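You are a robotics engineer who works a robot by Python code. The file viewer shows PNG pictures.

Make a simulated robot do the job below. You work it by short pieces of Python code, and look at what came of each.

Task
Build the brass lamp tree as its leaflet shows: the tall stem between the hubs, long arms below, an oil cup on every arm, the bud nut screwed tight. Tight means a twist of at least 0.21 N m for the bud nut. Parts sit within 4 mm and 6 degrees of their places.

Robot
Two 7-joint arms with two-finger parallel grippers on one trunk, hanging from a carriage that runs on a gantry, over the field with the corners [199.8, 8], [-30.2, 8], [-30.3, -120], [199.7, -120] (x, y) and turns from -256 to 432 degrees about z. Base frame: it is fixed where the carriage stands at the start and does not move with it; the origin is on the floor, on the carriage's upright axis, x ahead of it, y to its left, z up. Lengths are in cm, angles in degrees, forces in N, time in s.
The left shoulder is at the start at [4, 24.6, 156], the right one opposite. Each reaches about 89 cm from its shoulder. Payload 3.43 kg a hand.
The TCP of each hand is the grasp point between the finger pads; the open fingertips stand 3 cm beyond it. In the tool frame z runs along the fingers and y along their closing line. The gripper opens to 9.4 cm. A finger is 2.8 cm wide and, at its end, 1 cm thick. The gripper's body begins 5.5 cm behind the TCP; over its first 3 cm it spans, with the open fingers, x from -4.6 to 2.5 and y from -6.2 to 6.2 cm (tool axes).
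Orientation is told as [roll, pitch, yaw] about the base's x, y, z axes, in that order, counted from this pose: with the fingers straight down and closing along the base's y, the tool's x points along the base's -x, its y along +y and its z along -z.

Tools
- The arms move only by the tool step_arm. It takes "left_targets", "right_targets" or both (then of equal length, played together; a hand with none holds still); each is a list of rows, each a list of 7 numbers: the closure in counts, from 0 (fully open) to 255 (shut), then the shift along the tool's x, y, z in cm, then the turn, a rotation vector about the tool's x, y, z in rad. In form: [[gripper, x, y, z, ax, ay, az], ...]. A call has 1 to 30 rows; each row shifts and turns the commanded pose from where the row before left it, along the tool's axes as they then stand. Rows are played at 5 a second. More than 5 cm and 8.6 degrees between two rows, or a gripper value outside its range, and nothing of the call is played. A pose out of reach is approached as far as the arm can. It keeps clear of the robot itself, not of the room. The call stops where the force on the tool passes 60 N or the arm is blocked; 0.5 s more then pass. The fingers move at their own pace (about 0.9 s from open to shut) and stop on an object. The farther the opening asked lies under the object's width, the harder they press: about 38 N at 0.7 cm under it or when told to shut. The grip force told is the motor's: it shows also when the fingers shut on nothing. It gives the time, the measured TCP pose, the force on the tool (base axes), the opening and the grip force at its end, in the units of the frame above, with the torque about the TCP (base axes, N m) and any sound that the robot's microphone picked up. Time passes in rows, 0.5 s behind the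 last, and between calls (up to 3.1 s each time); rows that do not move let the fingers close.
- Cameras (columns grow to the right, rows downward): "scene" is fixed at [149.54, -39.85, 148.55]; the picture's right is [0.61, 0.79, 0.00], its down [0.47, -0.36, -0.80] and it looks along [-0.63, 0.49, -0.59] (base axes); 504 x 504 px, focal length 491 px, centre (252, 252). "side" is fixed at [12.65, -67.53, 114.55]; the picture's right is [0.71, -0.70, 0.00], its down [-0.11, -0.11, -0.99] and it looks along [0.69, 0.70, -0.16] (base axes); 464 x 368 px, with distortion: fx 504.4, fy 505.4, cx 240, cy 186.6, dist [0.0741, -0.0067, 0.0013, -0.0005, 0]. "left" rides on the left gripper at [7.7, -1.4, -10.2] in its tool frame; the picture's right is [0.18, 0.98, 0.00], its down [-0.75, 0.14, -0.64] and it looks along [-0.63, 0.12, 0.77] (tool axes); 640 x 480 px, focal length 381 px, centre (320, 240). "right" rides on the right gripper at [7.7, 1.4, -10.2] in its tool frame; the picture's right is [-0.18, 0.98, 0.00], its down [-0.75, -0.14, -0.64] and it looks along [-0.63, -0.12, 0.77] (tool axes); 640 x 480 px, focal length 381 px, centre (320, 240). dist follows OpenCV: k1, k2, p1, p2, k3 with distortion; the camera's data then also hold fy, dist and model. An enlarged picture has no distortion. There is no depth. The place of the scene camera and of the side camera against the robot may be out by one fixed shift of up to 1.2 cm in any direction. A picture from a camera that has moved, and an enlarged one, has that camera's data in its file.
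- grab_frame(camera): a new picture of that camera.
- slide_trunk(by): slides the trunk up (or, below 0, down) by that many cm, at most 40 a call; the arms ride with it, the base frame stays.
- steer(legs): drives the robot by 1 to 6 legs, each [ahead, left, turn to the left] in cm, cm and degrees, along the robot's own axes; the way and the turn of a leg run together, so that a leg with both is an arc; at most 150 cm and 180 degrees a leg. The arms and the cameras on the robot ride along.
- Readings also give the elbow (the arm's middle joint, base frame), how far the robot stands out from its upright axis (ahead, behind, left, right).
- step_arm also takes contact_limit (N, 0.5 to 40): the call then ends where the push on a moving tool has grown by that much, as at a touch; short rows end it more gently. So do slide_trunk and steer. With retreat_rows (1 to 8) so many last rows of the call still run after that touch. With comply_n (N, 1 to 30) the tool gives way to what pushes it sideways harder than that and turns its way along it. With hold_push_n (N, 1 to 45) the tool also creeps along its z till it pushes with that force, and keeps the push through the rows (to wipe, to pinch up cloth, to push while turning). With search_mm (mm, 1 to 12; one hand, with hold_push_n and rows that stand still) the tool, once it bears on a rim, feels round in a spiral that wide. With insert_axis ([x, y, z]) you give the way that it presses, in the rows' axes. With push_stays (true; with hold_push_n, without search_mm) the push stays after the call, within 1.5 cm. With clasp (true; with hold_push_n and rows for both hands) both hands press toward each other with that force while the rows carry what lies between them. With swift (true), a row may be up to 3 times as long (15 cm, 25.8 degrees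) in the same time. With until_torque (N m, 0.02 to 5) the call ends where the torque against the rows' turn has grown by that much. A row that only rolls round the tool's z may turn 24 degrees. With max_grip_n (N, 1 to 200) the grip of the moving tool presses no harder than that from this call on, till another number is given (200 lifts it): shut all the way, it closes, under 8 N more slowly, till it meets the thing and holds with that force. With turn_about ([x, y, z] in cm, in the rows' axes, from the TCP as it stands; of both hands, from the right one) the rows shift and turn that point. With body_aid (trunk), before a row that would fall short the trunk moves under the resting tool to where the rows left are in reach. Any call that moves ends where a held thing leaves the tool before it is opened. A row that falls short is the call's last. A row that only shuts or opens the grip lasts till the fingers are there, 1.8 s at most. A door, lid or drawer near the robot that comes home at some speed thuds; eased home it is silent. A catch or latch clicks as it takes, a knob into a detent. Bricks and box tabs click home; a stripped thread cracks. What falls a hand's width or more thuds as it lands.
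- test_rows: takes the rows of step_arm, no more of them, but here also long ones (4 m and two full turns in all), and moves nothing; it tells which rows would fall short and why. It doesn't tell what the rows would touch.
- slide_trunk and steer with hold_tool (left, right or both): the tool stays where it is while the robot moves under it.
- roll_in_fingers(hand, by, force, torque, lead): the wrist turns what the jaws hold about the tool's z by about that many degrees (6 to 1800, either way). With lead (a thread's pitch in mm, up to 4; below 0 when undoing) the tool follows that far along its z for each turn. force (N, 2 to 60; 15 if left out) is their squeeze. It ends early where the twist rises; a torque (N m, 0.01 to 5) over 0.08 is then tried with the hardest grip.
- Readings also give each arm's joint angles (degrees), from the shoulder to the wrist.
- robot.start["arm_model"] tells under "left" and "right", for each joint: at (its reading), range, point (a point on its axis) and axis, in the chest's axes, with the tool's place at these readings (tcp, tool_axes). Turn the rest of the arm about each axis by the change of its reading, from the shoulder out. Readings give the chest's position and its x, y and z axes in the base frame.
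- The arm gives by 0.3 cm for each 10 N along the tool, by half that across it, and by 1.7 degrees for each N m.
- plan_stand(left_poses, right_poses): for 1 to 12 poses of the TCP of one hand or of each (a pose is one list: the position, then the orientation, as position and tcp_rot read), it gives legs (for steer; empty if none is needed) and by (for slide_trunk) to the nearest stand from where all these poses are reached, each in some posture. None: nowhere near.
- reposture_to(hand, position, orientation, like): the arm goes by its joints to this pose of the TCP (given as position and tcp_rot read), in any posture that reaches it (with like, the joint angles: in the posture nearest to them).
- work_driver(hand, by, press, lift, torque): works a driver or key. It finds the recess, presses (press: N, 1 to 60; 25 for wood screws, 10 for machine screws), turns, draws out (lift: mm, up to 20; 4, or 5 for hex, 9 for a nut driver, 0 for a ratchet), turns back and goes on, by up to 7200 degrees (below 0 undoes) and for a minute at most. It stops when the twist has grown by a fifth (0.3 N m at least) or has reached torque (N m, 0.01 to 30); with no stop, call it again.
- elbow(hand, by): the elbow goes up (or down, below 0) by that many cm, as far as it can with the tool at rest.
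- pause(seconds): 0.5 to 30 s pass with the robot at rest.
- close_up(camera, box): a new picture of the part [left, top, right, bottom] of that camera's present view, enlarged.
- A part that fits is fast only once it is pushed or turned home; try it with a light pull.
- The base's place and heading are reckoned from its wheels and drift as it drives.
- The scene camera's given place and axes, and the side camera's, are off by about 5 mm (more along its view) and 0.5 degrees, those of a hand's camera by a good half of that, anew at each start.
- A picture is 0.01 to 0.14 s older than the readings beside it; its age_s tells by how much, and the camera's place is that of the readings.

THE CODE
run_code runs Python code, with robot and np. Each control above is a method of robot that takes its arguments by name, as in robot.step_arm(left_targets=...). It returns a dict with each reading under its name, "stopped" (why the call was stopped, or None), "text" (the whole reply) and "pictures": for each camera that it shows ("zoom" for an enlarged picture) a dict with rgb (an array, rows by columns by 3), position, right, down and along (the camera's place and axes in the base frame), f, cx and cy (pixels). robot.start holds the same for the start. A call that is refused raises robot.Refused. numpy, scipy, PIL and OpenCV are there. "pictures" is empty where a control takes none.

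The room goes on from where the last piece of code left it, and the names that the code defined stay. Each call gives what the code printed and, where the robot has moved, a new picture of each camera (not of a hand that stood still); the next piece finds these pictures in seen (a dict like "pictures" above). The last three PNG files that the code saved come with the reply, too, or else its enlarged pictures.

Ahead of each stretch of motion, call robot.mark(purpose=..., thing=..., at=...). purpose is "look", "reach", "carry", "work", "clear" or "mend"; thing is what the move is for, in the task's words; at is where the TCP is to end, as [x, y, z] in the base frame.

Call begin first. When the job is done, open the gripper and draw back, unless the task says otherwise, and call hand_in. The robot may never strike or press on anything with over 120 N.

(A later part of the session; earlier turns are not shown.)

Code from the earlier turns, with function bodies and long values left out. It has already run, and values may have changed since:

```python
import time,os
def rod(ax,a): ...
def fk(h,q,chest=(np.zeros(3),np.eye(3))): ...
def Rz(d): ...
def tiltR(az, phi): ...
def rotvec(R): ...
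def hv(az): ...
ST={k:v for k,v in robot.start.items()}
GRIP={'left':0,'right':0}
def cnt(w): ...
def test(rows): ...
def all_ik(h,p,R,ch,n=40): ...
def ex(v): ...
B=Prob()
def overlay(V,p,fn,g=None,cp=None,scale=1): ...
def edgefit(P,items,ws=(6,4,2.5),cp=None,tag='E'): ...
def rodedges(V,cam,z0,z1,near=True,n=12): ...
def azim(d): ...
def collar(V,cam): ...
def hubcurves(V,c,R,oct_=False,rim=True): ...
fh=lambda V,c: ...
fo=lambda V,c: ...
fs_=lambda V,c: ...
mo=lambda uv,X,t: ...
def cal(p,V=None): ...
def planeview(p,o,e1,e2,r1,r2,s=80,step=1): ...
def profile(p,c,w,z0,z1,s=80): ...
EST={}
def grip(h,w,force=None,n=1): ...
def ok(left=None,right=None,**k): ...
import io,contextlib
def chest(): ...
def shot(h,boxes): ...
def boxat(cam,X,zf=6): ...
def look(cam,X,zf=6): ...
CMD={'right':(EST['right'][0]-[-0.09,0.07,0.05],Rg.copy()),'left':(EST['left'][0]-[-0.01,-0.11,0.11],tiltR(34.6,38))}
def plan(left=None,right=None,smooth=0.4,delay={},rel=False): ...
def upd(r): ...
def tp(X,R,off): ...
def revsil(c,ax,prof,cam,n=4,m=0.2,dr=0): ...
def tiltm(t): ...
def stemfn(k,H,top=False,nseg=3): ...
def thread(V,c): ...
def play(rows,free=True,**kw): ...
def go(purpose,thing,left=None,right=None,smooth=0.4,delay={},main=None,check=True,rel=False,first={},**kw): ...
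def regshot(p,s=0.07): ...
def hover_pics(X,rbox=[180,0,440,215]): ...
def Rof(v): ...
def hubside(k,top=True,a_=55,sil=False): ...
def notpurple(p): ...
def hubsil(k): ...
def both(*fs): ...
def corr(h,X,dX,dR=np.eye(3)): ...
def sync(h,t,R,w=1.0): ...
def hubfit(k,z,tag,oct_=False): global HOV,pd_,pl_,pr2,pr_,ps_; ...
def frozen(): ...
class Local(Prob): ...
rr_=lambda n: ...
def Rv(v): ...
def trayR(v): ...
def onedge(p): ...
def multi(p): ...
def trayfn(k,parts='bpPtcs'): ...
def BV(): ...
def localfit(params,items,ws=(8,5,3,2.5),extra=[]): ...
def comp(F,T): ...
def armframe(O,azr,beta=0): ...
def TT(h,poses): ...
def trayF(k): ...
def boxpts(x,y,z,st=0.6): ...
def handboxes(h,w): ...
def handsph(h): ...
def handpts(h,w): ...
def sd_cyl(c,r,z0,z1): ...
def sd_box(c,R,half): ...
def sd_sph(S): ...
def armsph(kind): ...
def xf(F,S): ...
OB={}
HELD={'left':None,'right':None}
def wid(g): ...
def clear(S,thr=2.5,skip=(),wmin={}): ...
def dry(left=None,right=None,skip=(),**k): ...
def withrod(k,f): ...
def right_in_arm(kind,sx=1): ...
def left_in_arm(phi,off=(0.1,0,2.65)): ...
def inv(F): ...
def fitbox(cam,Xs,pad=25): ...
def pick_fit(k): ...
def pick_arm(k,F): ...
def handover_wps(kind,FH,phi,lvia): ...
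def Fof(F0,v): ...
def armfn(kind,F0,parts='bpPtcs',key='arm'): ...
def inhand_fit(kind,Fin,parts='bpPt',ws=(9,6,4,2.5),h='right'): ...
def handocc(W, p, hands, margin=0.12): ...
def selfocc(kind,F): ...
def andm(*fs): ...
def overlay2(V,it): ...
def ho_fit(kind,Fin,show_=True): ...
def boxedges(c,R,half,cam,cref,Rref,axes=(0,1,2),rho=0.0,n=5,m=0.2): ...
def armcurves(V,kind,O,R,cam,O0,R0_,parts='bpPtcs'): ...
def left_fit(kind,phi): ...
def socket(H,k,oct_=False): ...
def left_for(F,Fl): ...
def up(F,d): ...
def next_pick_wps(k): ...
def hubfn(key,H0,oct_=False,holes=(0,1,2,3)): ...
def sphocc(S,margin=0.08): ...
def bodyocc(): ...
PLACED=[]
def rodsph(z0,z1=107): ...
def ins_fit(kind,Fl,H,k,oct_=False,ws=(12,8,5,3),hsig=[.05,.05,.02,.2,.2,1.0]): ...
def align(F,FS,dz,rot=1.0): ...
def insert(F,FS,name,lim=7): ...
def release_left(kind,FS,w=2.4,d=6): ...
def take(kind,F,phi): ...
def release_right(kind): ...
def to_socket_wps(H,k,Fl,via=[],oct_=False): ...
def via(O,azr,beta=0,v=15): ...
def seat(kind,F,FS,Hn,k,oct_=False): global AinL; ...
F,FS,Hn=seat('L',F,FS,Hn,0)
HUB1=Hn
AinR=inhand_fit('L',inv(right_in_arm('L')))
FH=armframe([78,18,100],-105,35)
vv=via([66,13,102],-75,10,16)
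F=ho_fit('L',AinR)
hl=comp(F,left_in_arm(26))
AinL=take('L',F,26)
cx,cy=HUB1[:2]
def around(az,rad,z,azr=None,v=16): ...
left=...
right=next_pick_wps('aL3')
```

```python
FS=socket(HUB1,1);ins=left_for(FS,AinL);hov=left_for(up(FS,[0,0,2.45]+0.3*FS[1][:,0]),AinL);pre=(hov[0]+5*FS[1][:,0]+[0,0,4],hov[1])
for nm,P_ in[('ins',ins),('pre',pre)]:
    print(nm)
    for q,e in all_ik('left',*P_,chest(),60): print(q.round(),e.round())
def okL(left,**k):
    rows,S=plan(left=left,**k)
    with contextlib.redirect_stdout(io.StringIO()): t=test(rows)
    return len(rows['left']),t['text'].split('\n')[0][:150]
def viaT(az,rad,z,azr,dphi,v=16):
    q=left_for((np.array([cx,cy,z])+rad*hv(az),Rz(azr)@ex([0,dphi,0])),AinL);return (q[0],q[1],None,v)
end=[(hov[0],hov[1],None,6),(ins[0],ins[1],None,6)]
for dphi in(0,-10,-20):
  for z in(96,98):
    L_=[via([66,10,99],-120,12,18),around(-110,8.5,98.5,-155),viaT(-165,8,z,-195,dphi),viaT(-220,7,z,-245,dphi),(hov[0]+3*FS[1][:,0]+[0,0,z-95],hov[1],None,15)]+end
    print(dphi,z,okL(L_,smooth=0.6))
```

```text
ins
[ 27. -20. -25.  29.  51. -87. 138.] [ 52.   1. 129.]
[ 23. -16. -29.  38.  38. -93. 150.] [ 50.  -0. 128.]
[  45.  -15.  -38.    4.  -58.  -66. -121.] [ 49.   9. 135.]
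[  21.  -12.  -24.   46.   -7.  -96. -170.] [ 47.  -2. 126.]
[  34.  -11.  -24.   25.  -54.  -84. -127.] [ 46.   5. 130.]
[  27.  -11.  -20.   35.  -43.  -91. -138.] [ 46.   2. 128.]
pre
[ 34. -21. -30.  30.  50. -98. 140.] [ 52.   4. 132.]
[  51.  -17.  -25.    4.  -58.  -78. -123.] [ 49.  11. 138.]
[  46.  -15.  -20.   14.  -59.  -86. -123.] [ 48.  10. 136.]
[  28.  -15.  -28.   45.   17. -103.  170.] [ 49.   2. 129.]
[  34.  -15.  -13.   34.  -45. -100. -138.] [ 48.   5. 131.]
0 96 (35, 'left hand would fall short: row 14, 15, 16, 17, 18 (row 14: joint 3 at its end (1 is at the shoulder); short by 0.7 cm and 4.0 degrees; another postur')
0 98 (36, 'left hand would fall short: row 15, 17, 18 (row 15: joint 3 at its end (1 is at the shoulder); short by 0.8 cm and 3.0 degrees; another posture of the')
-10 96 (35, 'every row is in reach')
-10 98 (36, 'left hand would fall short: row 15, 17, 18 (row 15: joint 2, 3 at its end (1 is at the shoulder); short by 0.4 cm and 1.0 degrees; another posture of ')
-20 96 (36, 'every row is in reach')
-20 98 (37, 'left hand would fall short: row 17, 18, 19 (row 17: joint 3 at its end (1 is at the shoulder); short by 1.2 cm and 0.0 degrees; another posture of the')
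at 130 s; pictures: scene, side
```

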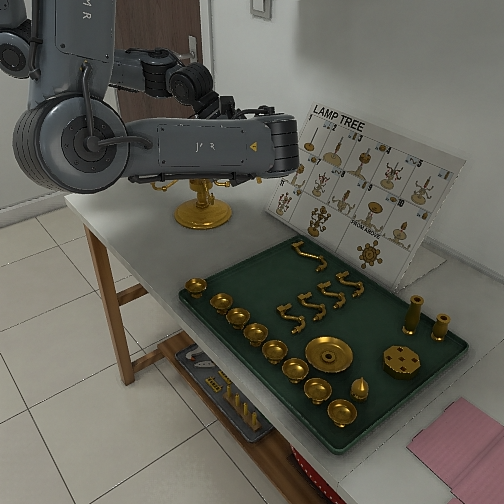

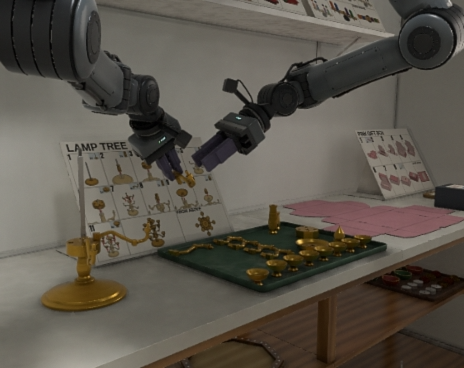

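```python
for dphi in(-12,-15,-20):
    L_=[via([66,10,99],-120,12,18),around(-110,8.5,98.5,-155),viaT(-165,8,96,-195,dphi),viaT(-220,7.5,96,-245,dphi),(hov[0]+3.7*FS[1][:,0]+[0,0,1],hov[1],None,12)]
    a,b=okL(L_,smooth=0.6),okL(L_+end,smooth=0.6);print(dphi,a,b)
    if 'every' in a[1] and 'every' in b[1]: break
dry(left=L_,right=right,smooth=0.6)
```

```text
-12 (30, 'every row is in reach') (36, 'every row is in reach')
30 rows: every row is in reach
clearances: [((2.23, 20), ('r', 'fing', 'aL3'))]
at 130 s; pictures: scene, side
```

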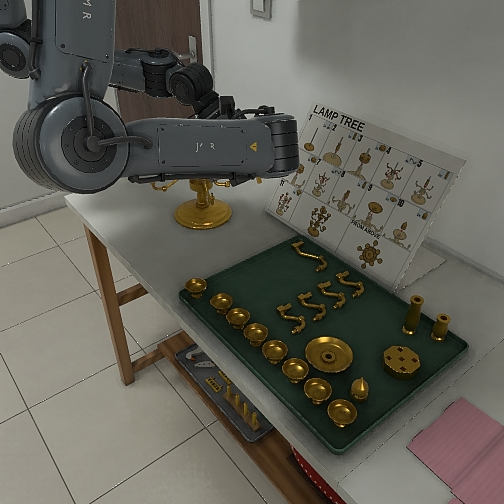

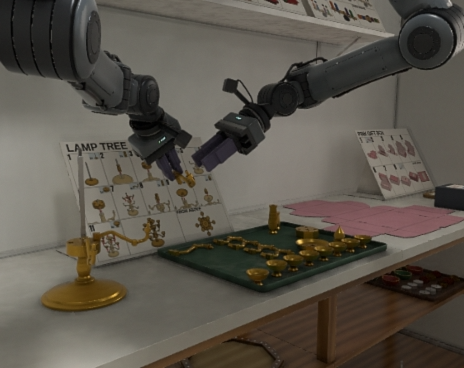

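```python
def linkgap(h,q,X):
    p,R,pts,axs=fk(h,q,chest());X=np.array(X)
    def segd(a,b): s=np.clip((X-a)@(b-a)/((b-a)@(b-a)),0,1);return np.linalg.norm(X-a-s*(b-a))
    d=X-pts[4];a=abs(d@axs[4]);rr=np.sqrt(d@d-a*a)
    return round(segd(pts[3],pts[5])-4.8,1),round(float(np.hypot(max(a-4.8,0),max(rr-4,0))),1)
TIP=[*B.v['rod'][:2],107.3]
for q,e in all_ik('left',*ins,chest(),30): print(q.round(),linkgap('left',q,TIP))
for az in(100,130):
    P_=viaT(az,7,96,az,-12)
    for q,e in all_ik('left',P_[0],P_[1],chest(),15): print(az,q.round(),linkgap('left',q,TIP))
```

```text
[ 27. -20. -25.  30.  50. -88. 139.] (np.float64(4.5), 4.3)
[  45.  -15.  -38.    4.  -58.  -66. -121.] (np.float64(6.3), 7.9)
[ 22. -15. -29.  41.  30. -94. 158.] (np.float64(3.6), 2.8)
[  37.  -11.  -28.   19.  -57.  -79. -123.] (np.float64(5.3), 6.4)
[  25.  -11.  -20.   40.  -35.  -93. -146.] (np.float64(3.8), 3.1)
100 [  21.  -11.   -2.   57.  -66.  -97. -101.] (np.float64(9.4), 10.3)
100 [ 16. -10. -24.  65.  42. -98. 170.] (np.float64(8.9), 7.2)
100 [ 49.   7. -71.  48. -81. -28. -49.] (np.float64(11.4), 19.5)
100 [ 58.   8. -93.  53. -74.  -9. -40.] (np.float64(11.4), 19.0)
130 [   6.  -11.   -3.   79.   -9.  -97. -129.] (np.float64(9.8), 8.4)
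130 [ 15. -11. -19.  67.  72. -97. 165.] (np.float64(10.2), 7.4)
130 [ 42.  18. -63.  64. -79. -30. -22.] (np.float64(11.4), 19.9)
130 [ 57.  21. -94.  69. -66.  -8.  -9.] (np.float64(11.4), 18.6)
at 130 s; pictures: none, as the robot has not moved
```

```python
r=go('carry','long arm',left=L_,right=right,smooth=0.6,main='left')
print(linkgap('left',ST['left_joint angles'],TIP))
print(okL([(hov[0],hov[1],None,4)]),okL(end))
```

```text
30 rows: every row is in reach
t 136.7 stopped: None chest [64.94, -18.4, 156.1]
left [58.78, 24.01, 96.83] [-0.7, -26.6, -109.4] F [0.0, 0.1, 0.3] T [-0.01, -0.01, -0.01] w 1.09 38.3 q [47.0, -16.3, -25.8, 6.3, -49.2, -77.7, -130.7] el [48.93, 9.6, 136.24]
right [92.71, 23.56, 86.62] [0.1, -0.4, 90.3] F [0.5, -0.9, 0.1] T [-0.03, 0.03, -0.01] w 2.78 0.1 q [19.7, 31.9, -46.9, 58.9, -47.5, -37.8, 82.7] el [104.04, 0.89, 128.5]
  > left joints allow a turn about the tool's z of: [40.0, -300.0]
  > right joints allow a turn about the tool's z of: [220.0, -320.0]
 est-cmd left [-0.1   0.06 -0.17] [-0.01  0.44 -0.04]
 est-cmd right [ 0.02 -0.13  0.12] [ 0.32  0.15 -0.08]
(np.float64(10.6), 10.7)
(7, 'every row is in reach') (8, 'every row is in reach')
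at 137 s; pictures: scene, right, left, side
```

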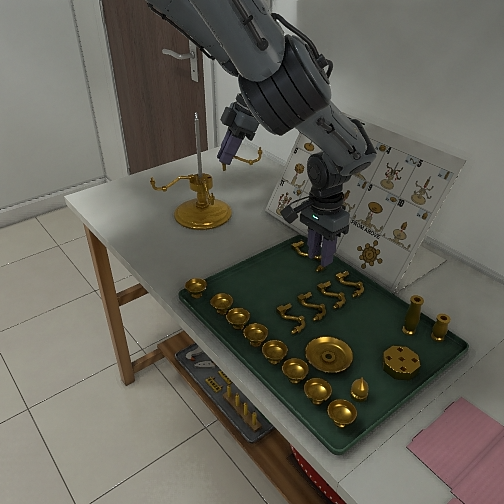

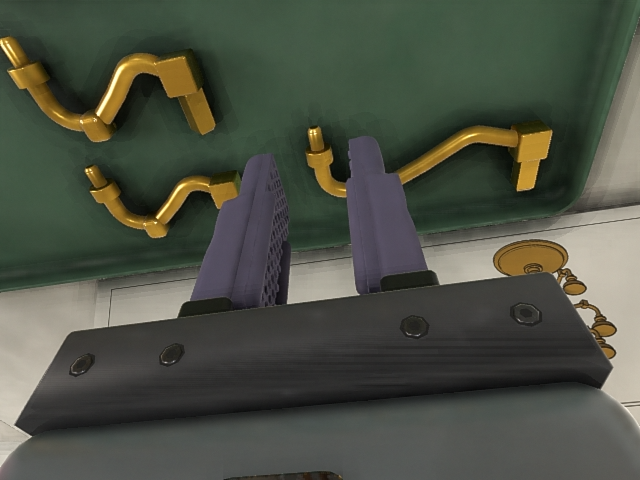

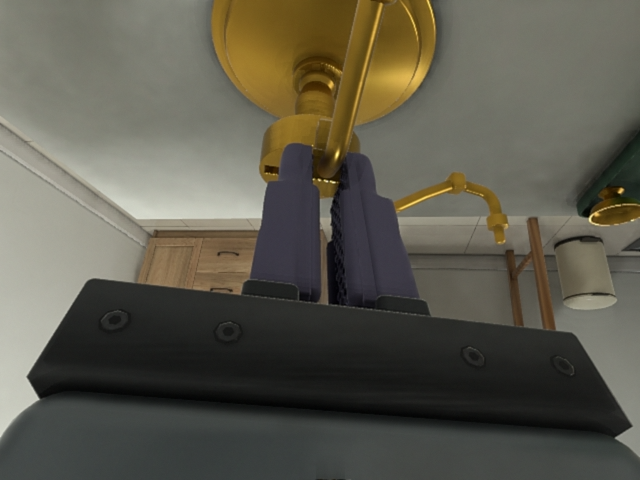

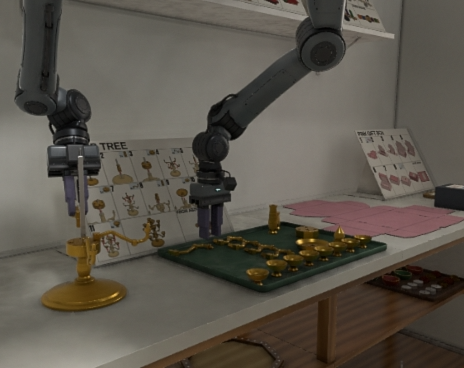

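```python
hov=left_for(up(FS,[0,0,2.7]+0.5*FS[1][:,0]),AinL)
r=go('carry','long arm',left=[(hov[0],hov[1],None,3)],contact_limit=4)
F,FS,Hn=ins_fit('L',AinL,HUB1,1)
```

```text
8 rows: every row is in reach
t 138.9 stopped: None chest [65.01, -18.51, 155.98]
left [57.65, 20.81, 96.34] [-0.4, -26.6, -109.3] F [0.7, 0.5, -0.1] T [-0.02, 0.03, -0.03] w 1.09 37.4 q [38.0, -11.6, -24.0, 21.9, -68.2, -83.8, -112.9] el [46.31, 6.76, 131.86]
  > left joints allow a turn about the tool's z of: [60.0, -110.0]
 est-cmd left [-0.01  0.09  0.02] [-0.    0.31  0.16]
edges n/rms px: [(74, 1.17), (38, 1.51), (75, 1.08), (83, 0.81), (19, 0.82), (12, 1.28), (75, 0.95)]
  L46 [-0.04 -0.09 -0.11 -0.08 -0.12 -0.13] [0.01 0.02 0.01 0.09 0.09 0.1 ]
  arm [ 0.   -0.03 -0.11 -0.03 -0.81  0.3 ] [0.01 0.01 0.01 0.13 0.15 0.13]
  H [ 56.32  17.09  90.17   1.27   0.6  -20.47] [0.01 0.01 0.01 0.11 0.1  0.14]
in socket frame: O [0.6  0.11 2.57] tip [0.6  0.09 0.77] turn [-0.48 -0.14  0.29]
est-cmd [-0.05 -0.   -0.09] arm in left [0.58 0.01 3.57]
at 139 s; pictures: scene, left, side, a.png
```

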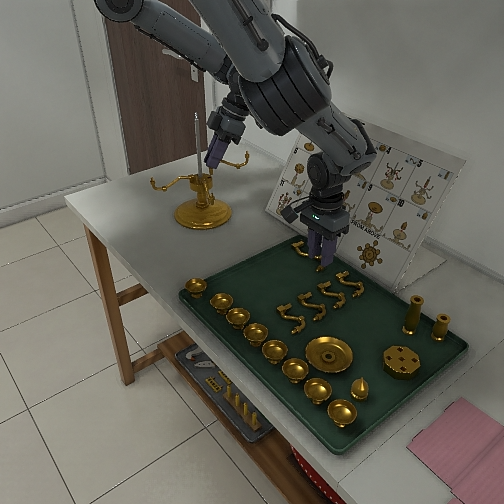

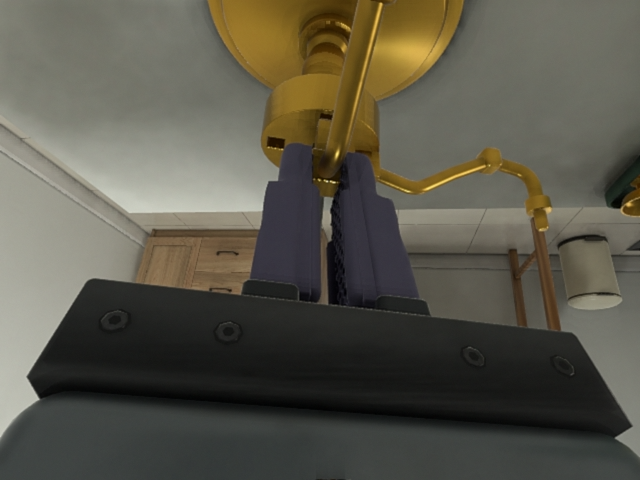

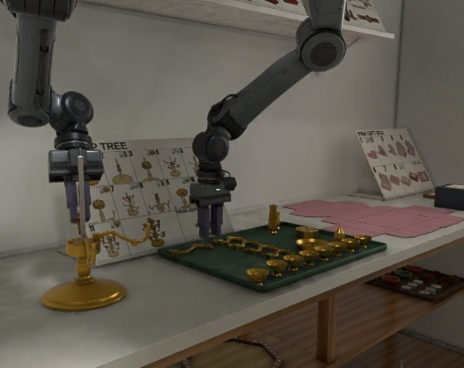

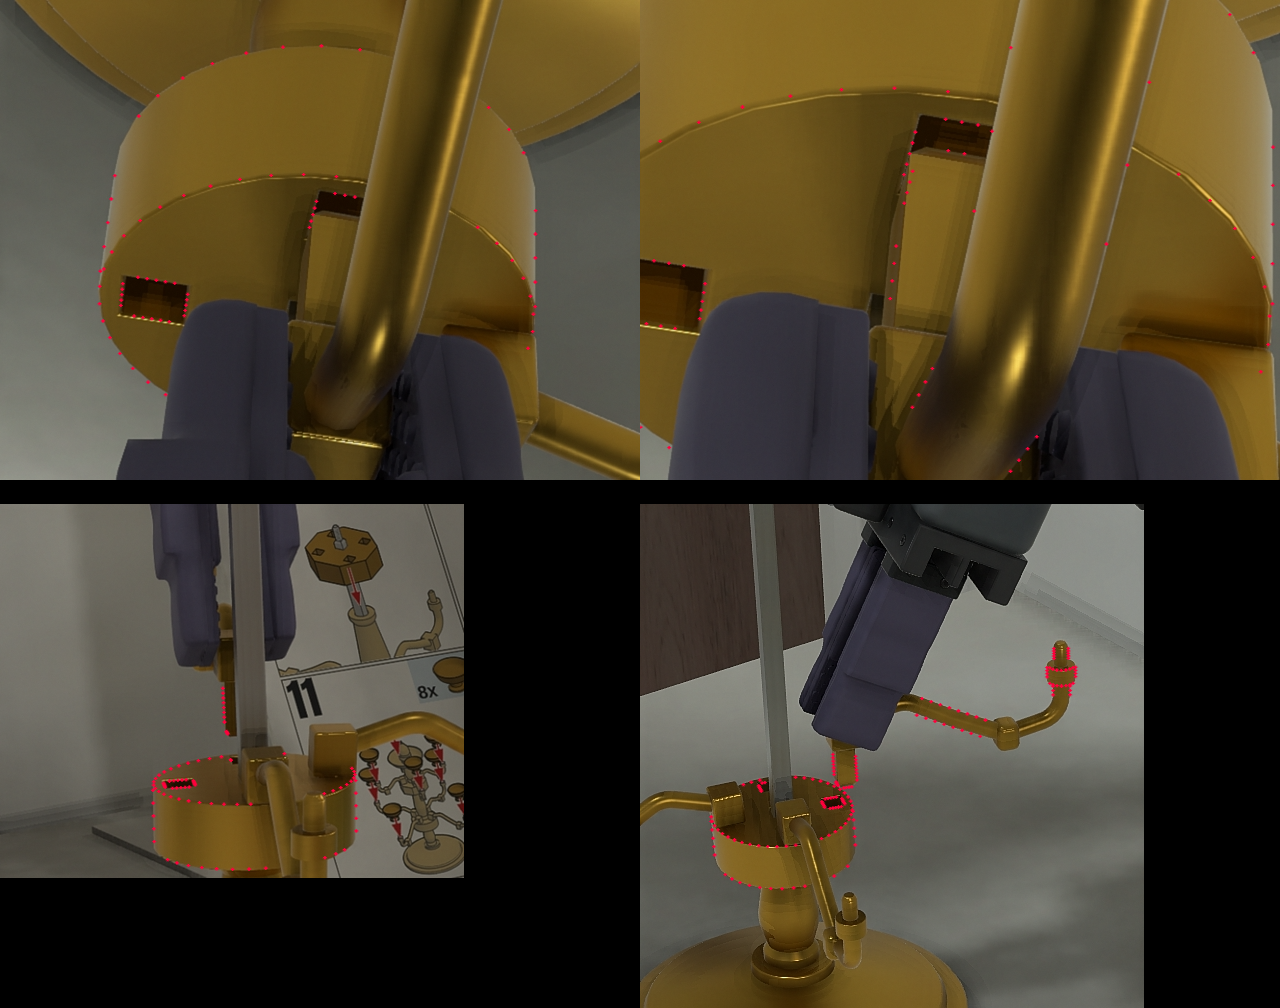

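```python
import inspect
HSIG=[.1,.1,.04,1.2,1.2,1.2]
_ins_fit=ins_fit
def socket(H,k,oct_=False):
    R=Rof(H)@Rz(90*k+(45 if oct_ else 0));return H[:3]+2.2*R[:,0],R
def ins_fit(kind,Fl,H,k,oct_=False,ws=(12,8,5,3)):
    global LASTW
    keep={}
    _lf=localfit
    def spy(*a,**kw): keep['W']=_lf(*a,**kw);return keep['W']
    globals()['localfit']=spy
    try:
        with contextlib.redirect_stdout(io.StringIO()) as buf: F,S,Hn=_ins_fit(kind,Fl,H,k,oct_,ws,HSIG)
    finally: globals()['localfit']=_lf
    print('\n'.join(l for l in buf.getvalue().split('\n') if l and not l.startswith('in socket')))
    Hn=keep['W']['H'].copy();S=socket(Hn,k,oct_);rel=comp(inv(S),F)
    print('in socket frame: O',rel[0],'tip',rel[0]+rel[1]@[0,0,-1.8],'turn',np.degrees(rotvec(rel[1])))
    return F,S,Hn
F,FS,Hn=ins_fit('L',AinL,Hn,1)
p,R=align(F,FS,0.25,0.6);print(okL([(p,R,None,2),(p-[0,0,2.3],R,None,2)]))
```

```text
edges n/rms px: [(74, 1.05), (39, 1.47), (73, 0.98), (82, 0.73), (23, 0.94), (15, 1.48), (76, 0.68)]
  L46 [-0.01 -0.12 -0.08  0.04 -0.   -0.3 ] [0.01 0.02 0.01 0.09 0.1  0.08]
  arm [-0.   -0.05 -0.09  0.47 -0.01 -0.07] [0.01 0.01 0.01 0.12 0.16 0.1 ]
  H [ 56.33  17.07  90.17   2.27   0.9  -20.63] [0.01 0.01 0.01 0.12 0.12 0.13]
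est-cmd [-0.02 -0.03 -0.06] arm in left [ 0.57 -0.01  3.58]
in socket frame: O [0.67 0.2  2.5 ] tip [0.62 0.16 0.7 ] turn [-1.2   1.48  0.08]
(10, 'every row is in reach')
at 139 s; pictures: scene, side, a.png
```

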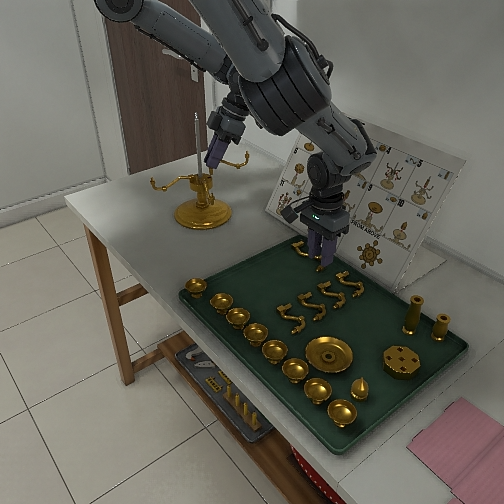

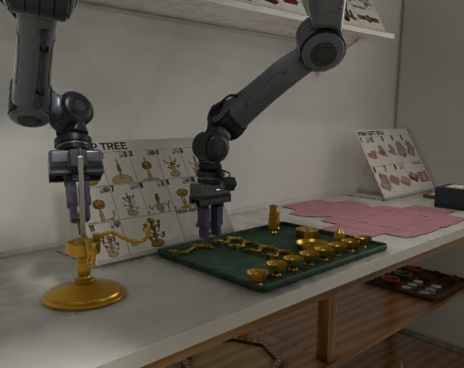

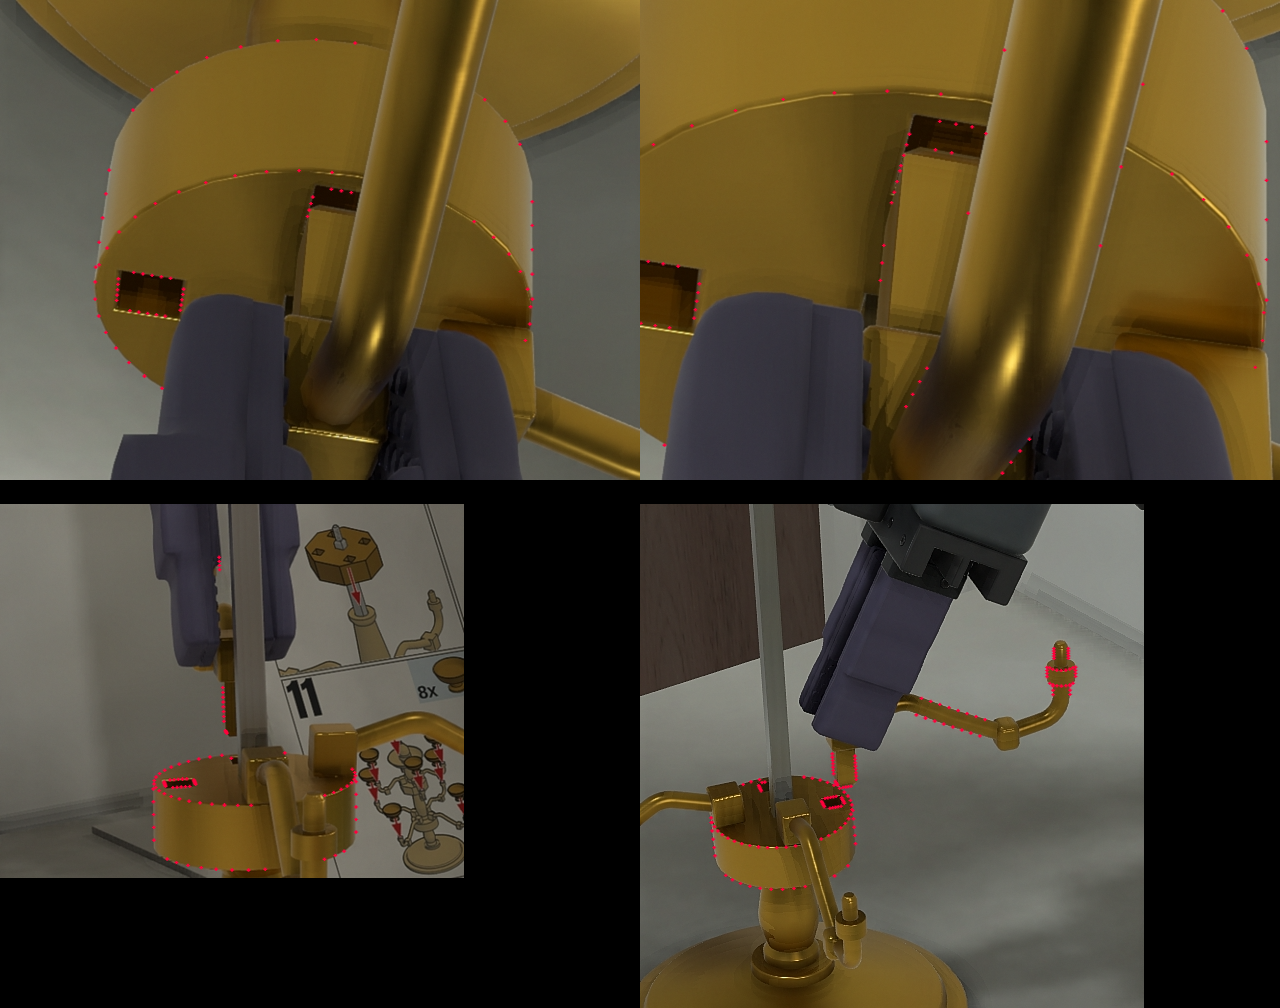

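```python
def seat(kind,F,FS,Hn,k,oct_=False,rot=0.5):
    global AinL
    name='long arm' if kind=='L' else 'short arm'
    AinL=comp(inv(EST['left']),F)
    p,R=align(F,FS,0.25,rot)
    go('carry',name,left=[(p,R,None,2.0)])
    F,FS,Hn=ins_fit(kind,AinL,Hn,k,oct_,ws=(8,5,3))
    rel=comp(inv(FS),F);tip=rel[0]+rel[1]@[0,0,-1.8]
    if np.linalg.norm(tip[:2])>0.2: print('OFF');return F,FS,Hn
    insert(F,FS,name)
    return ins_fit(kind,AinL,Hn,k,oct_,ws=(9,6,4,3))
F,FS,Hn=seat('L',F,FS,Hn,1)
```

```text
5 rows: every row is in reach
t 140.2 stopped: None chest [65.0, -18.52, 155.98]
left [57.49, 20.04, 95.73] [-0.8, -26.1, -109.2] F [-0.5, 0.2, -0.2] T [-0.05, 0.01, 0.01] w 1.09 38.2 q [36.1, -10.9, -25.0, 24.7, -70.6, -83.7, -110.0] el [45.9, 5.84, 131.24]
  > left joints allow a turn about the tool's z of: [70.0, -100.0]
 est-cmd left [-0.09  0.01 -0.07] [-0.29  0.14  0.22]
edges n/rms px: [(74, 1.06), (30, 1.03), (77, 0.9), (69, 0.72), (21, 0.34), (0, 0), (73, 0.97)]
  L47 [ 0.   -0.1   0.01 -0.13 -0.06  0.01] [0.01 0.02 0.01 0.1  0.1  0.11]
  arm [ 0.01 -0.08  0.03 -0.27  0.14  0.11] [0.01 0.01 0.01 0.13 0.15 0.14]
  H [ 56.3   17.08  90.18   2.34   0.88 -20.25] [0.01 0.01 0.01 0.12 0.12 0.14]
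est-cmd [-0.09 -0.09 -0.06] arm in left [ 0.58 -0.01  3.55]
in socket frame: O [-0.04 -0.    2.08] tip [-0.08 -0.03  0.28] turn [-0.83  1.39  0.12]
t 142.7 stopped: stopped in row 8 (left hand): the force on the tool changed by as much as was asked; the commanded pose now lies on the row's line, as far along as the tool got chest [64.99, -18.5, 155.97]
left [57.57, 20.19, 93.7] [-1.0, -26.0, -109.2] F [-0.6, 2.1, 0.3] T [-0.02, 0.03, 0.0] w 1.09 38.1 q [36.9, -11.4, -28.7, 20.4, -59.3, -79.1, -119.8] el [46.47, 6.16, 131.44]
  > left joints allow a turn about the tool's z of: [50.0, -120.0]
  > stopped in row 8 (left hand): the force on the tool changed by as much as was asked; the commanded pose now lies on the row's line, as far along as the tool got
 est-cmd left [-0.04  0.12 -0.  ] [-0.22  0.27  0.11]
left to go 0.015312127083760174
edges n/rms px: [(24, 1.28), (2, 1.87), (77, 0.93), (60, 0.87), (14, 0.5), (0, 0), (50, 0.75)]
  L48 [-0.06 -0.12 -0.15 -0.   -0.17  0.06] [0.01 0.02 0.02 0.11 0.11 0.11]
  arm [-0.04 -0.1  -0.15  0.21 -0.16  0.22] [0.01 0.01 0.02 0.2  0.22 0.17]
  H [ 56.3   17.1   90.15   0.51   0.81 -19.96] [0.01 0.01 0.01 0.18 0.15 0.37]
est-cmd [-0.09  0.   -0.15] arm in left [ 0.58 -0.01  3.57]
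in socket frame: O [ 0.05 -0.01 -0.06] tip [ 0.08 -0.01 -1.86] turn [-0.1  -0.89 -0.15]
at 143 s; pictures: scene, left, side, a.png
```

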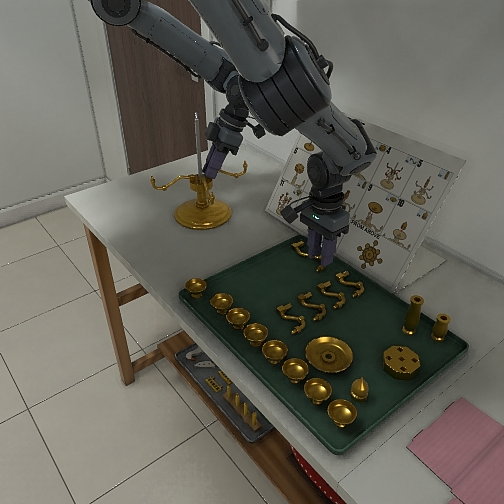

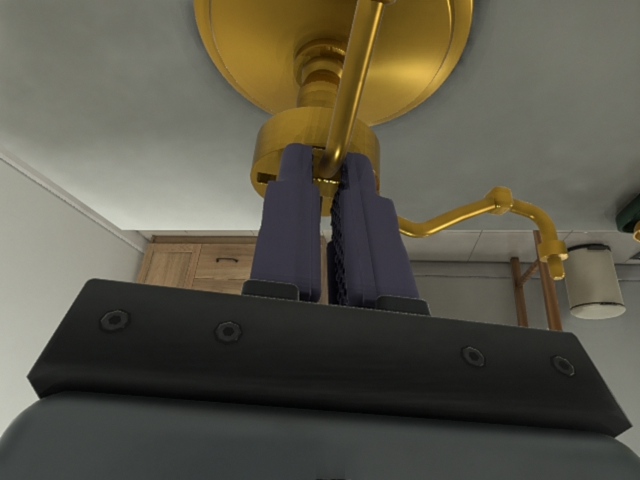

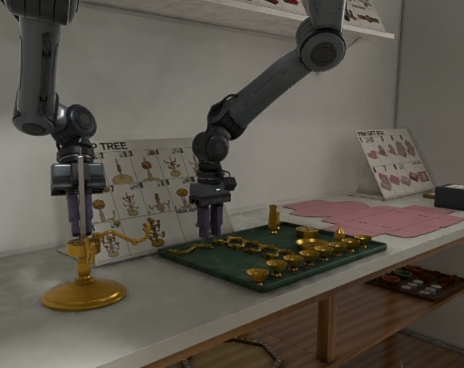

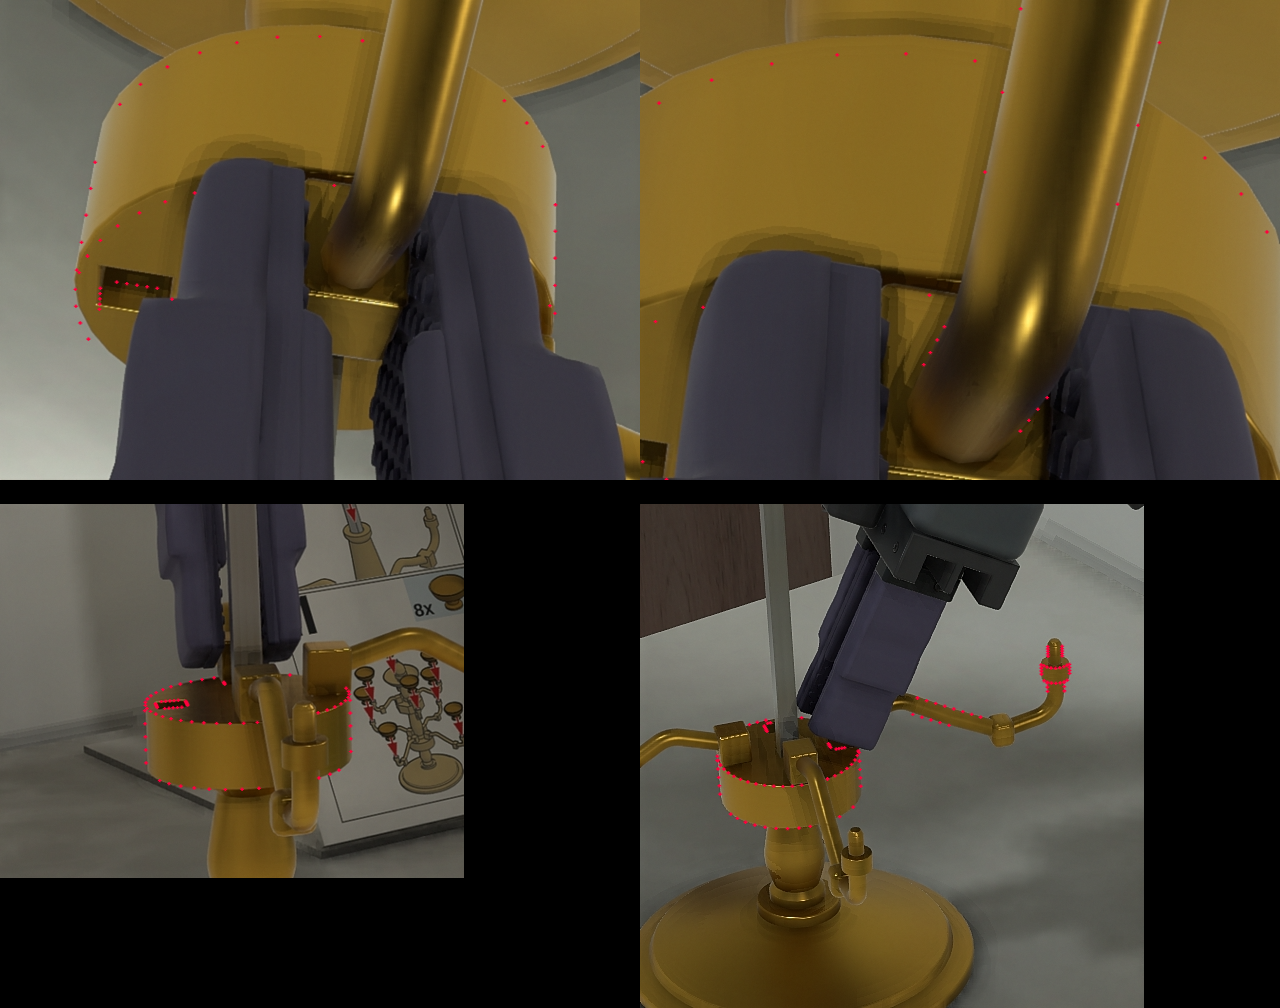

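```python
p0,Rc=CMD['left'];HELD['left']=None
back=[(p0-4.5*Rc[:,2],None,None,5)]
print(okL(back))
FH=armframe([78,18,100],-105,35);hl=comp(FH,left_in_arm(26))
ret=[viaT(-220,7.5,96,-245,-12),viaT(-165,8,96,-195,-12),around(-110,8.5,99,-155),via([64,10,101],-120,15,18)]
ret=[(a,b,cnt(3.0),v) for a,b,_,v in ret]+[(hl[0]-8*hl[1][:,2],hl[1],None,20),(hl[0]-3.5*hl[1][:,2],hl[1],None,8)]
print(okL(back+ret,smooth=0.6))
```

```text
(7, 'every row is in reach')
(37, "left hand would fall short: row 6, 7, 8, 9, 10, 11, 12, 13, 14, 15, 16, 17, 18, 19 (row 6: the arm would meet the robot's body; short by 0.6 cm and 4.")
at 143 s; pictures: scene, side
```

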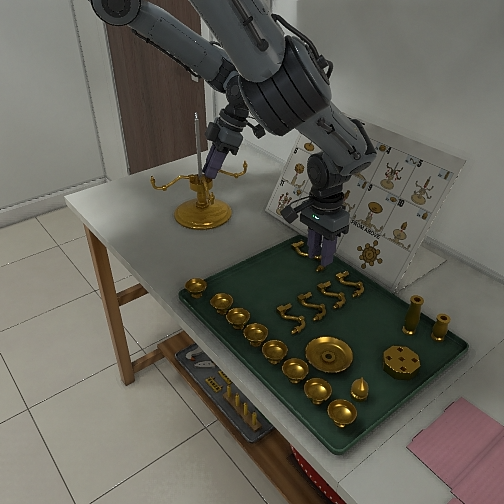

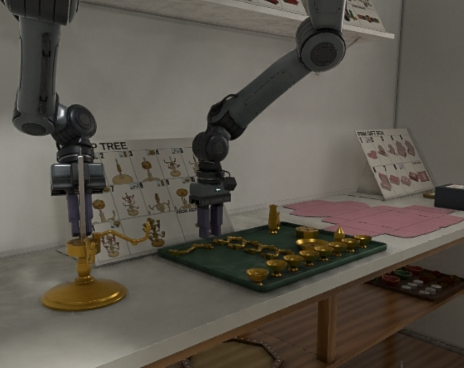

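```python
HUB1=Hn
PLACED.append(('L',FS));OB['placed%d'%len(PLACED)]=sd_sph(xf(FS,armsph('L')))
r=go('clear','long arm',left=back,first={'left':2.0})
pre=(hl[0]-3.5*hl[1][:,2],hl[1]);pre8=(hl[0]-8*hl[1][:,2],hl[1])
def jpath(h,q1,n=20,g=None):
    q0=np.array(ST[h+'_joint angles']);qs=[q0+(q1-q0)*s for s in np.linspace(0,1,n+1)[1:]]
    return [(*fk(h,q,chest())[:2],GRIP[h] if g is None else g) for q in qs],qs
for q,e in all_ik('left',*pre8,chest(),25):
    S_,qs=jpath('left',q);print(q.round(),[s[0].round().tolist() for s in S_[3::4]],min(min(linkgap('left',x,TIP)) for x in qs));clear({'left':S_})
```

```text
8 rows: every row is in reach
t 145.2 stopped: None chest [65.0, -18.51, 155.98]
left [58.26, 21.96, 97.7] [-1.0, -26.0, -109.2] F [-0.1, -0.8, -0.2] T [0.01, 0.0, -0.01] w 2.01 0.0 q [40.3, -12.6, -23.5, 20.2, -68.9, -84.3, -112.0] el [46.6, 7.35, 132.9]
  > left joints allow a turn about the tool's z of: [60.0, -110.0]
 est-cmd left [-0.07  0.05 -0.15] [-0.23  0.2   0.12]
[-22. -21. -11. 106. -39. -64.  27.] [[66.0, 19.0, 96.0], [73.0, 17.0, 97.0], [76.0, 16.0, 100.0], [75.0, 16.0, 104.0], [71.0, 15.0, 109.0]] 2.6
clearances: [((1.73, 0), ('l', 'fing', 'placed3')), ((2.11, 1), ('l', 'fing', 'rod'))]
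[-17.  -9. -19. 105. -43. -59.  45.] [[64.0, 21.0, 96.0], [68.0, 19.0, 96.0], [71.0, 18.0, 99.0], [72.0, 16.0, 103.0], [71.0, 15.0, 109.0]] 3.3
clearances: [((-1.04, 12), ('l', 'body', 'rod')), ((1.47, 1), ('l', 'fing', 'placed3')), ((2.1, 0), ('l', 'fing', 'rod'))]
[-11.   1. -27. 105. -43. -54.  59.] [[62.0, 22.0, 96.0], [65.0, 21.0, 96.0], [68.0, 20.0, 98.0], [70.0, 18.0, 102.0], [71.0, 15.0, 109.0]] 3.7
clearances: [((-2.61, 11), ('l', 'body', 'rod')), ((0.98, 2), ('l', 'fing', 'placed3')), ((2.26, 1), ('l', 'fing', 'rod'))]
[ -5.   8. -34. 105. -42. -51.  68.] [[60.0, 23.0, 96.0], [62.0, 23.0, 96.0], [65.0, 22.0, 98.0], [68.0, 19.0, 102.0], [71.0, 15.0, 109.0]] 4.5
clearances: [((-1.33, 12), ('l', 'body', 'rod')), ((0.72, 4), ('l', 'fing', 'placed3')), ((2.33, 0), ('l', 'fing', 'rod'))]
[  4.  17. -47. 106. -38. -46.  81.] [[58.0, 25.0, 96.0], [59.0, 26.0, 96.0], [62.0, 25.0, 98.0], [66.0, 21.0, 102.0], [71.0, 15.0, 109.0]] 5.8
clearances: [((-0.96, 13), ('l', 'body', 'rod')), ((-0.11, 7), ('l', 'fing', 'placed3')), ((2.41, 0), ('l', 'fing', 'rod'))]
[ 14.  23. -59. 106. -33. -42.  91.] [[57.0, 27.0, 97.0], [57.0, 29.0, 98.0], [61.0, 29.0, 100.0], [66.0, 24.0, 103.0], [71.0, 15.0, 109.0]] 7.6
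clearances: [((-0.89, 14), ('l', 'body', 'rod')), ((1.04, 6), ('l', 'fing', 'placed3'))]
[ 26.  27. -73. 107. -28. -39. 101.] [[56.0, 29.0, 98.0], [56.0, 33.0, 100.0], [60.0, 32.0, 102.0], [66.0, 26.0, 105.0], [71.0, 15.0, 109.0]] 9.4
clearances: [((0.09, 14), ('l', 'body', 'rod')), ((2.46, 2), ('l', 'fing', 'placed3'))]
[  48.   27. -100.  107.  -17.  -34.  119.] [[56.0, 33.0, 101.0], [57.0, 39.0, 105.0], [63.0, 38.0, 108.0], [68.0, 30.0, 108.0], [71.0, 15.0, 109.0]] 10.3
clearances: []
[ 36.  28. -85. 107. -23. -36. 109.] [[55.0, 31.0, 99.0], [56.0, 36.0, 102.0], [61.0, 35.0, 105.0], [67.0, 28.0, 106.0], [71.0, 15.0, 109.0]] 9.8
clearances: [((1.44, 15), ('l', 'body', 'rod'))]
at 145 s; pictures: scene, left, side
```

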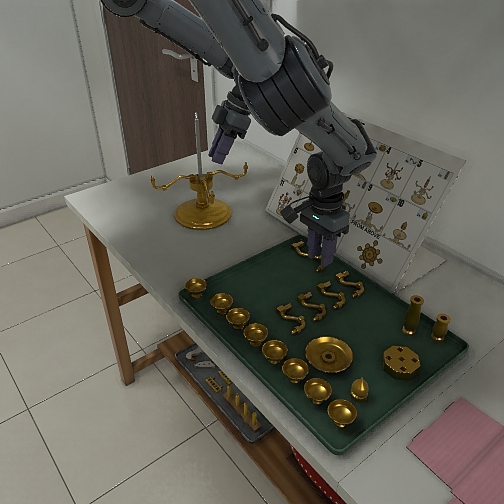

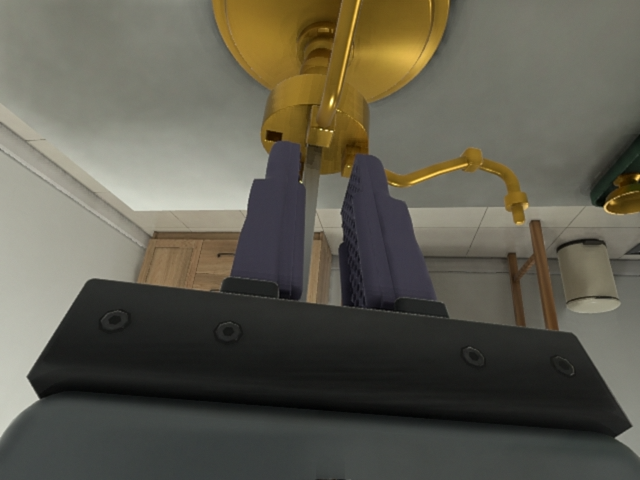

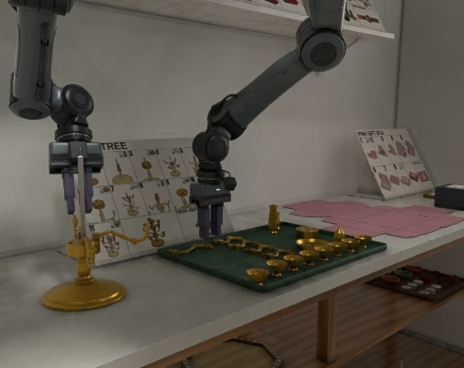

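```python
def Rdir(az,phi,yaw):
    # fingers lean by phi toward az; yaw as for an upright hand with tiltR(yaw,0)
    return rod(hv(az+90),np.radians(-phi))@tiltR(yaw,0)
def evalpath(h,wps,thr=2.0,**k):
    rows,S=plan(**{h:wps},**k)
    with contextlib.redirect_stdout(io.StringIO()):
        t=test(rows)['text'].split('\n')[0]
        if 'every' not in t: return len(rows[h]),None,t[:60]
        c=clear(S,thr=4)
    c={k_:v for k_,v in c.items() if v[1]>0}
    return len(rows[h]),min([(v[0],k_) for k_,v in c.items()] or [(4,)]),'ok'
p0,Rc=CMD['left'];t0=time.time()
tail=[(pre8[0]+[0,1,-1],pre8[1],None,16),(pre[0],pre[1],None,8)]
for X1,az1,ph1,y1 in[([66,25,98.5],330,15,265),([67,24,99],0,20,275),([68,23,99],20,20,280),([67,26,99],340,25,270)]:
  for X2,az2,ph2,y2 in[([73,21,102],30,28,350),([72,20,104],40,30,360)]:
    w=[(np.array(X1,float),Rdir(az1,ph1,y1),cnt(3),14),(np.array(X2,float),Rdir(az2,ph2,y2),None,16)]+tail
    print(X1,az1,X2,evalpath('left',w,smooth=0.6))
print(time.time()-t0)
```

```text
[66, 25, 98.5] 330 [73, 21, 102] (33, (0.67, ('l', 'body', 'rod')), 'ok')
[66, 25, 98.5] 330 [72, 20, 104] (34, (0.57, ('l', 'body', 'rod')), 'ok')
[67, 24, 99] 0 [73, 21, 102] (34, (0.67, ('l', 'body', 'rod')), 'ok')
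[67, 24, 99] 0 [72, 20, 104] (34, (0.51, ('l', 'body', 'rod')), 'ok')
[68, 23, 99] 20 [73, 21, 102] (34, (0.7, ('l', 'body', 'rod')), 'ok')
[68, 23, 99] 20 [72, 20, 104] (34, (0.68, ('l', 'body', 'rod')), 'ok')
[67, 26, 99] 340 [73, 21, 102] (34, (0.64, ('l', 'body', 'rod')), 'ok')
[67, 26, 99] 340 [72, 20, 104] (34, (0.39, ('l', 'body', 'rod')), 'ok')
8.236254692077637
at 145 s; pictures: scene, side
```

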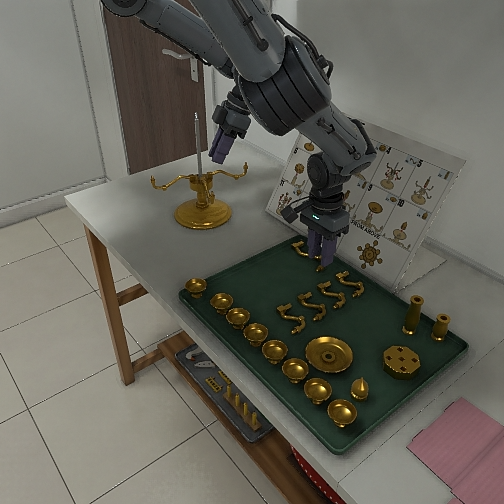

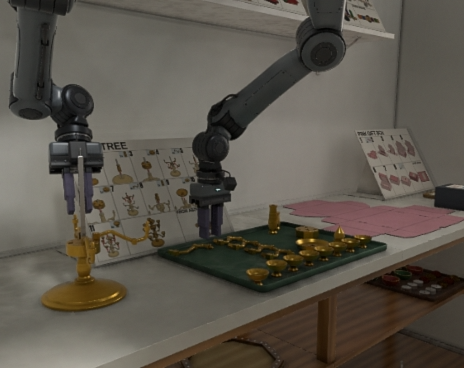

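```python
F=pick_fit('aL3');pick_arm('aL3',F)
AinR=inhand_fit('L',inv(right_in_arm('L')));print(AinR[0])
_,right=handover_wps('L',FH,26,[])
def eval2(left,right,**k):
    rows,S=plan(left=left,right=right,**k)
    with contextlib.redirect_stdout(io.StringIO()):
        t=test(rows)['text'].split('\n')[0]
        if 'every' not in t: return len(rows['left']),None,t[:90]
        c=clear(S,thr=4,skip=('table',))
    return len(rows['left']),sorted([(v,k_) for k_,v in c.items() if v[1]>1])[:4]
for X1,az1,ph1,y1 in[([68,24,99.5],0,15,275)]:
  for X2,az2,ph2,y2 in[([76,22,103],30,25,335),([75,22,106],40,25,340),([74,21,107],30,30,350)]:
    w=[(np.array(X1,float),Rdir(az1,ph1,y1),cnt(3),14),(np.array(X2,float),Rdir(az2,ph2,y2),None,16),(pre[0]-3*hl[1][:,2]+[1,0,1],Rdir(20,38,60),None,16),(pre[0],pre[1],None,8)]
    print(X2,eval2(w,right,smooth=0.6,delay={'right':12}))
```

```text
edges n/rms px: [(114, 0.86)]
  R49 [ 0.02  0.05 -0.05 -0.01 -0.02 -0.02] [0.03 0.03 0.03 0.1  0.09 0.09]
  aL3 [83.16 25.86 80.96  0.23  0.01  0.39] [0.03 0.03 0.03 0.27 0.18 0.15]
est [92.69 23.65 86.61] cmd [92.66 23.72 86.55]
6 rows: every row is in reach
t 146.9 stopped: None chest [65.01, -18.51, 155.98]
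right [92.58, 23.7, 83.42] [0.1, -0.4, 90.3] F [0.8, 0.0, 1.3] T [-0.03, 0.01, 0.04] w 2.78 0.0 q [21.3, 27.9, -48.9, 49.4, -42.4, -34.3, 77.2] el [101.87, 1.86, 127.94]
  > right joints allow a turn about the tool's z of: [220.0, -320.0]
 est-cmd right [-0.09 -0.06 -0.05] [ 0.48  0.22 -0.2 ]
t 148.0 stopped: None chest [65.0, -18.51, 155.98]
right [92.59, 23.7, 83.42] [0.1, -0.4, 90.3] F [-1.1, 1.2, 0.4] T [-0.01, -0.03, -0.04] w 1.07 27.2 q [21.3, 28.0, -48.9, 49.4, -42.4, -34.3, 77.2] el [101.87, 1.86, 127.94]
  > right joints allow a turn about the tool's z of: [220.0, -320.0]
 est-cmd right [-0.08 -0.06 -0.05] [ 0.49  0.22 -0.2 ]
edges n/rms px: [(78, 0.93)]
  R51 [-0. -0.  0. -0.  0.  0.] [0. 0. 0. 0. 0. 0.]
  arm [ 0.01 -0.05  0.05 -0.37  0.37  0.62] [0.01 0.02 0.02 0.49 0.32 0.28]
[-2.15  9.47  2.55]
[76, 22, 103] (34, [((1.94, 36), ('r', 'held', 'otherhand')), ((2.86, 29), ('l', 'fing', 'otherhand')), ((2.88, 13), ('r', 'fing', 'aS2')), ((2.89, 29), ('r', 'fing', 'otherhand'))])
[75, 22, 106] (34, [((1.94, 36), ('r', 'held', 'otherhand')), ((2.86, 29), ('l', 'fing', 'otherhand')), ((2.88, 13), ('r', 'fing', 'aS2')), ((2.89, 29), ('r', 'fing', 'otherhand'))])
[74, 21, 107] (34, [((1.94, 36), ('r', 'held', 'otherhand')), ((2.86, 29), ('l', 'fing', 'otherhand')), ((2.88, 13), ('r', 'fing', 'aS2')), ((2.89, 29), ('r', 'fing', 'otherhand'))])
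at 148 s; pictures: scene, right, side, a.png
```

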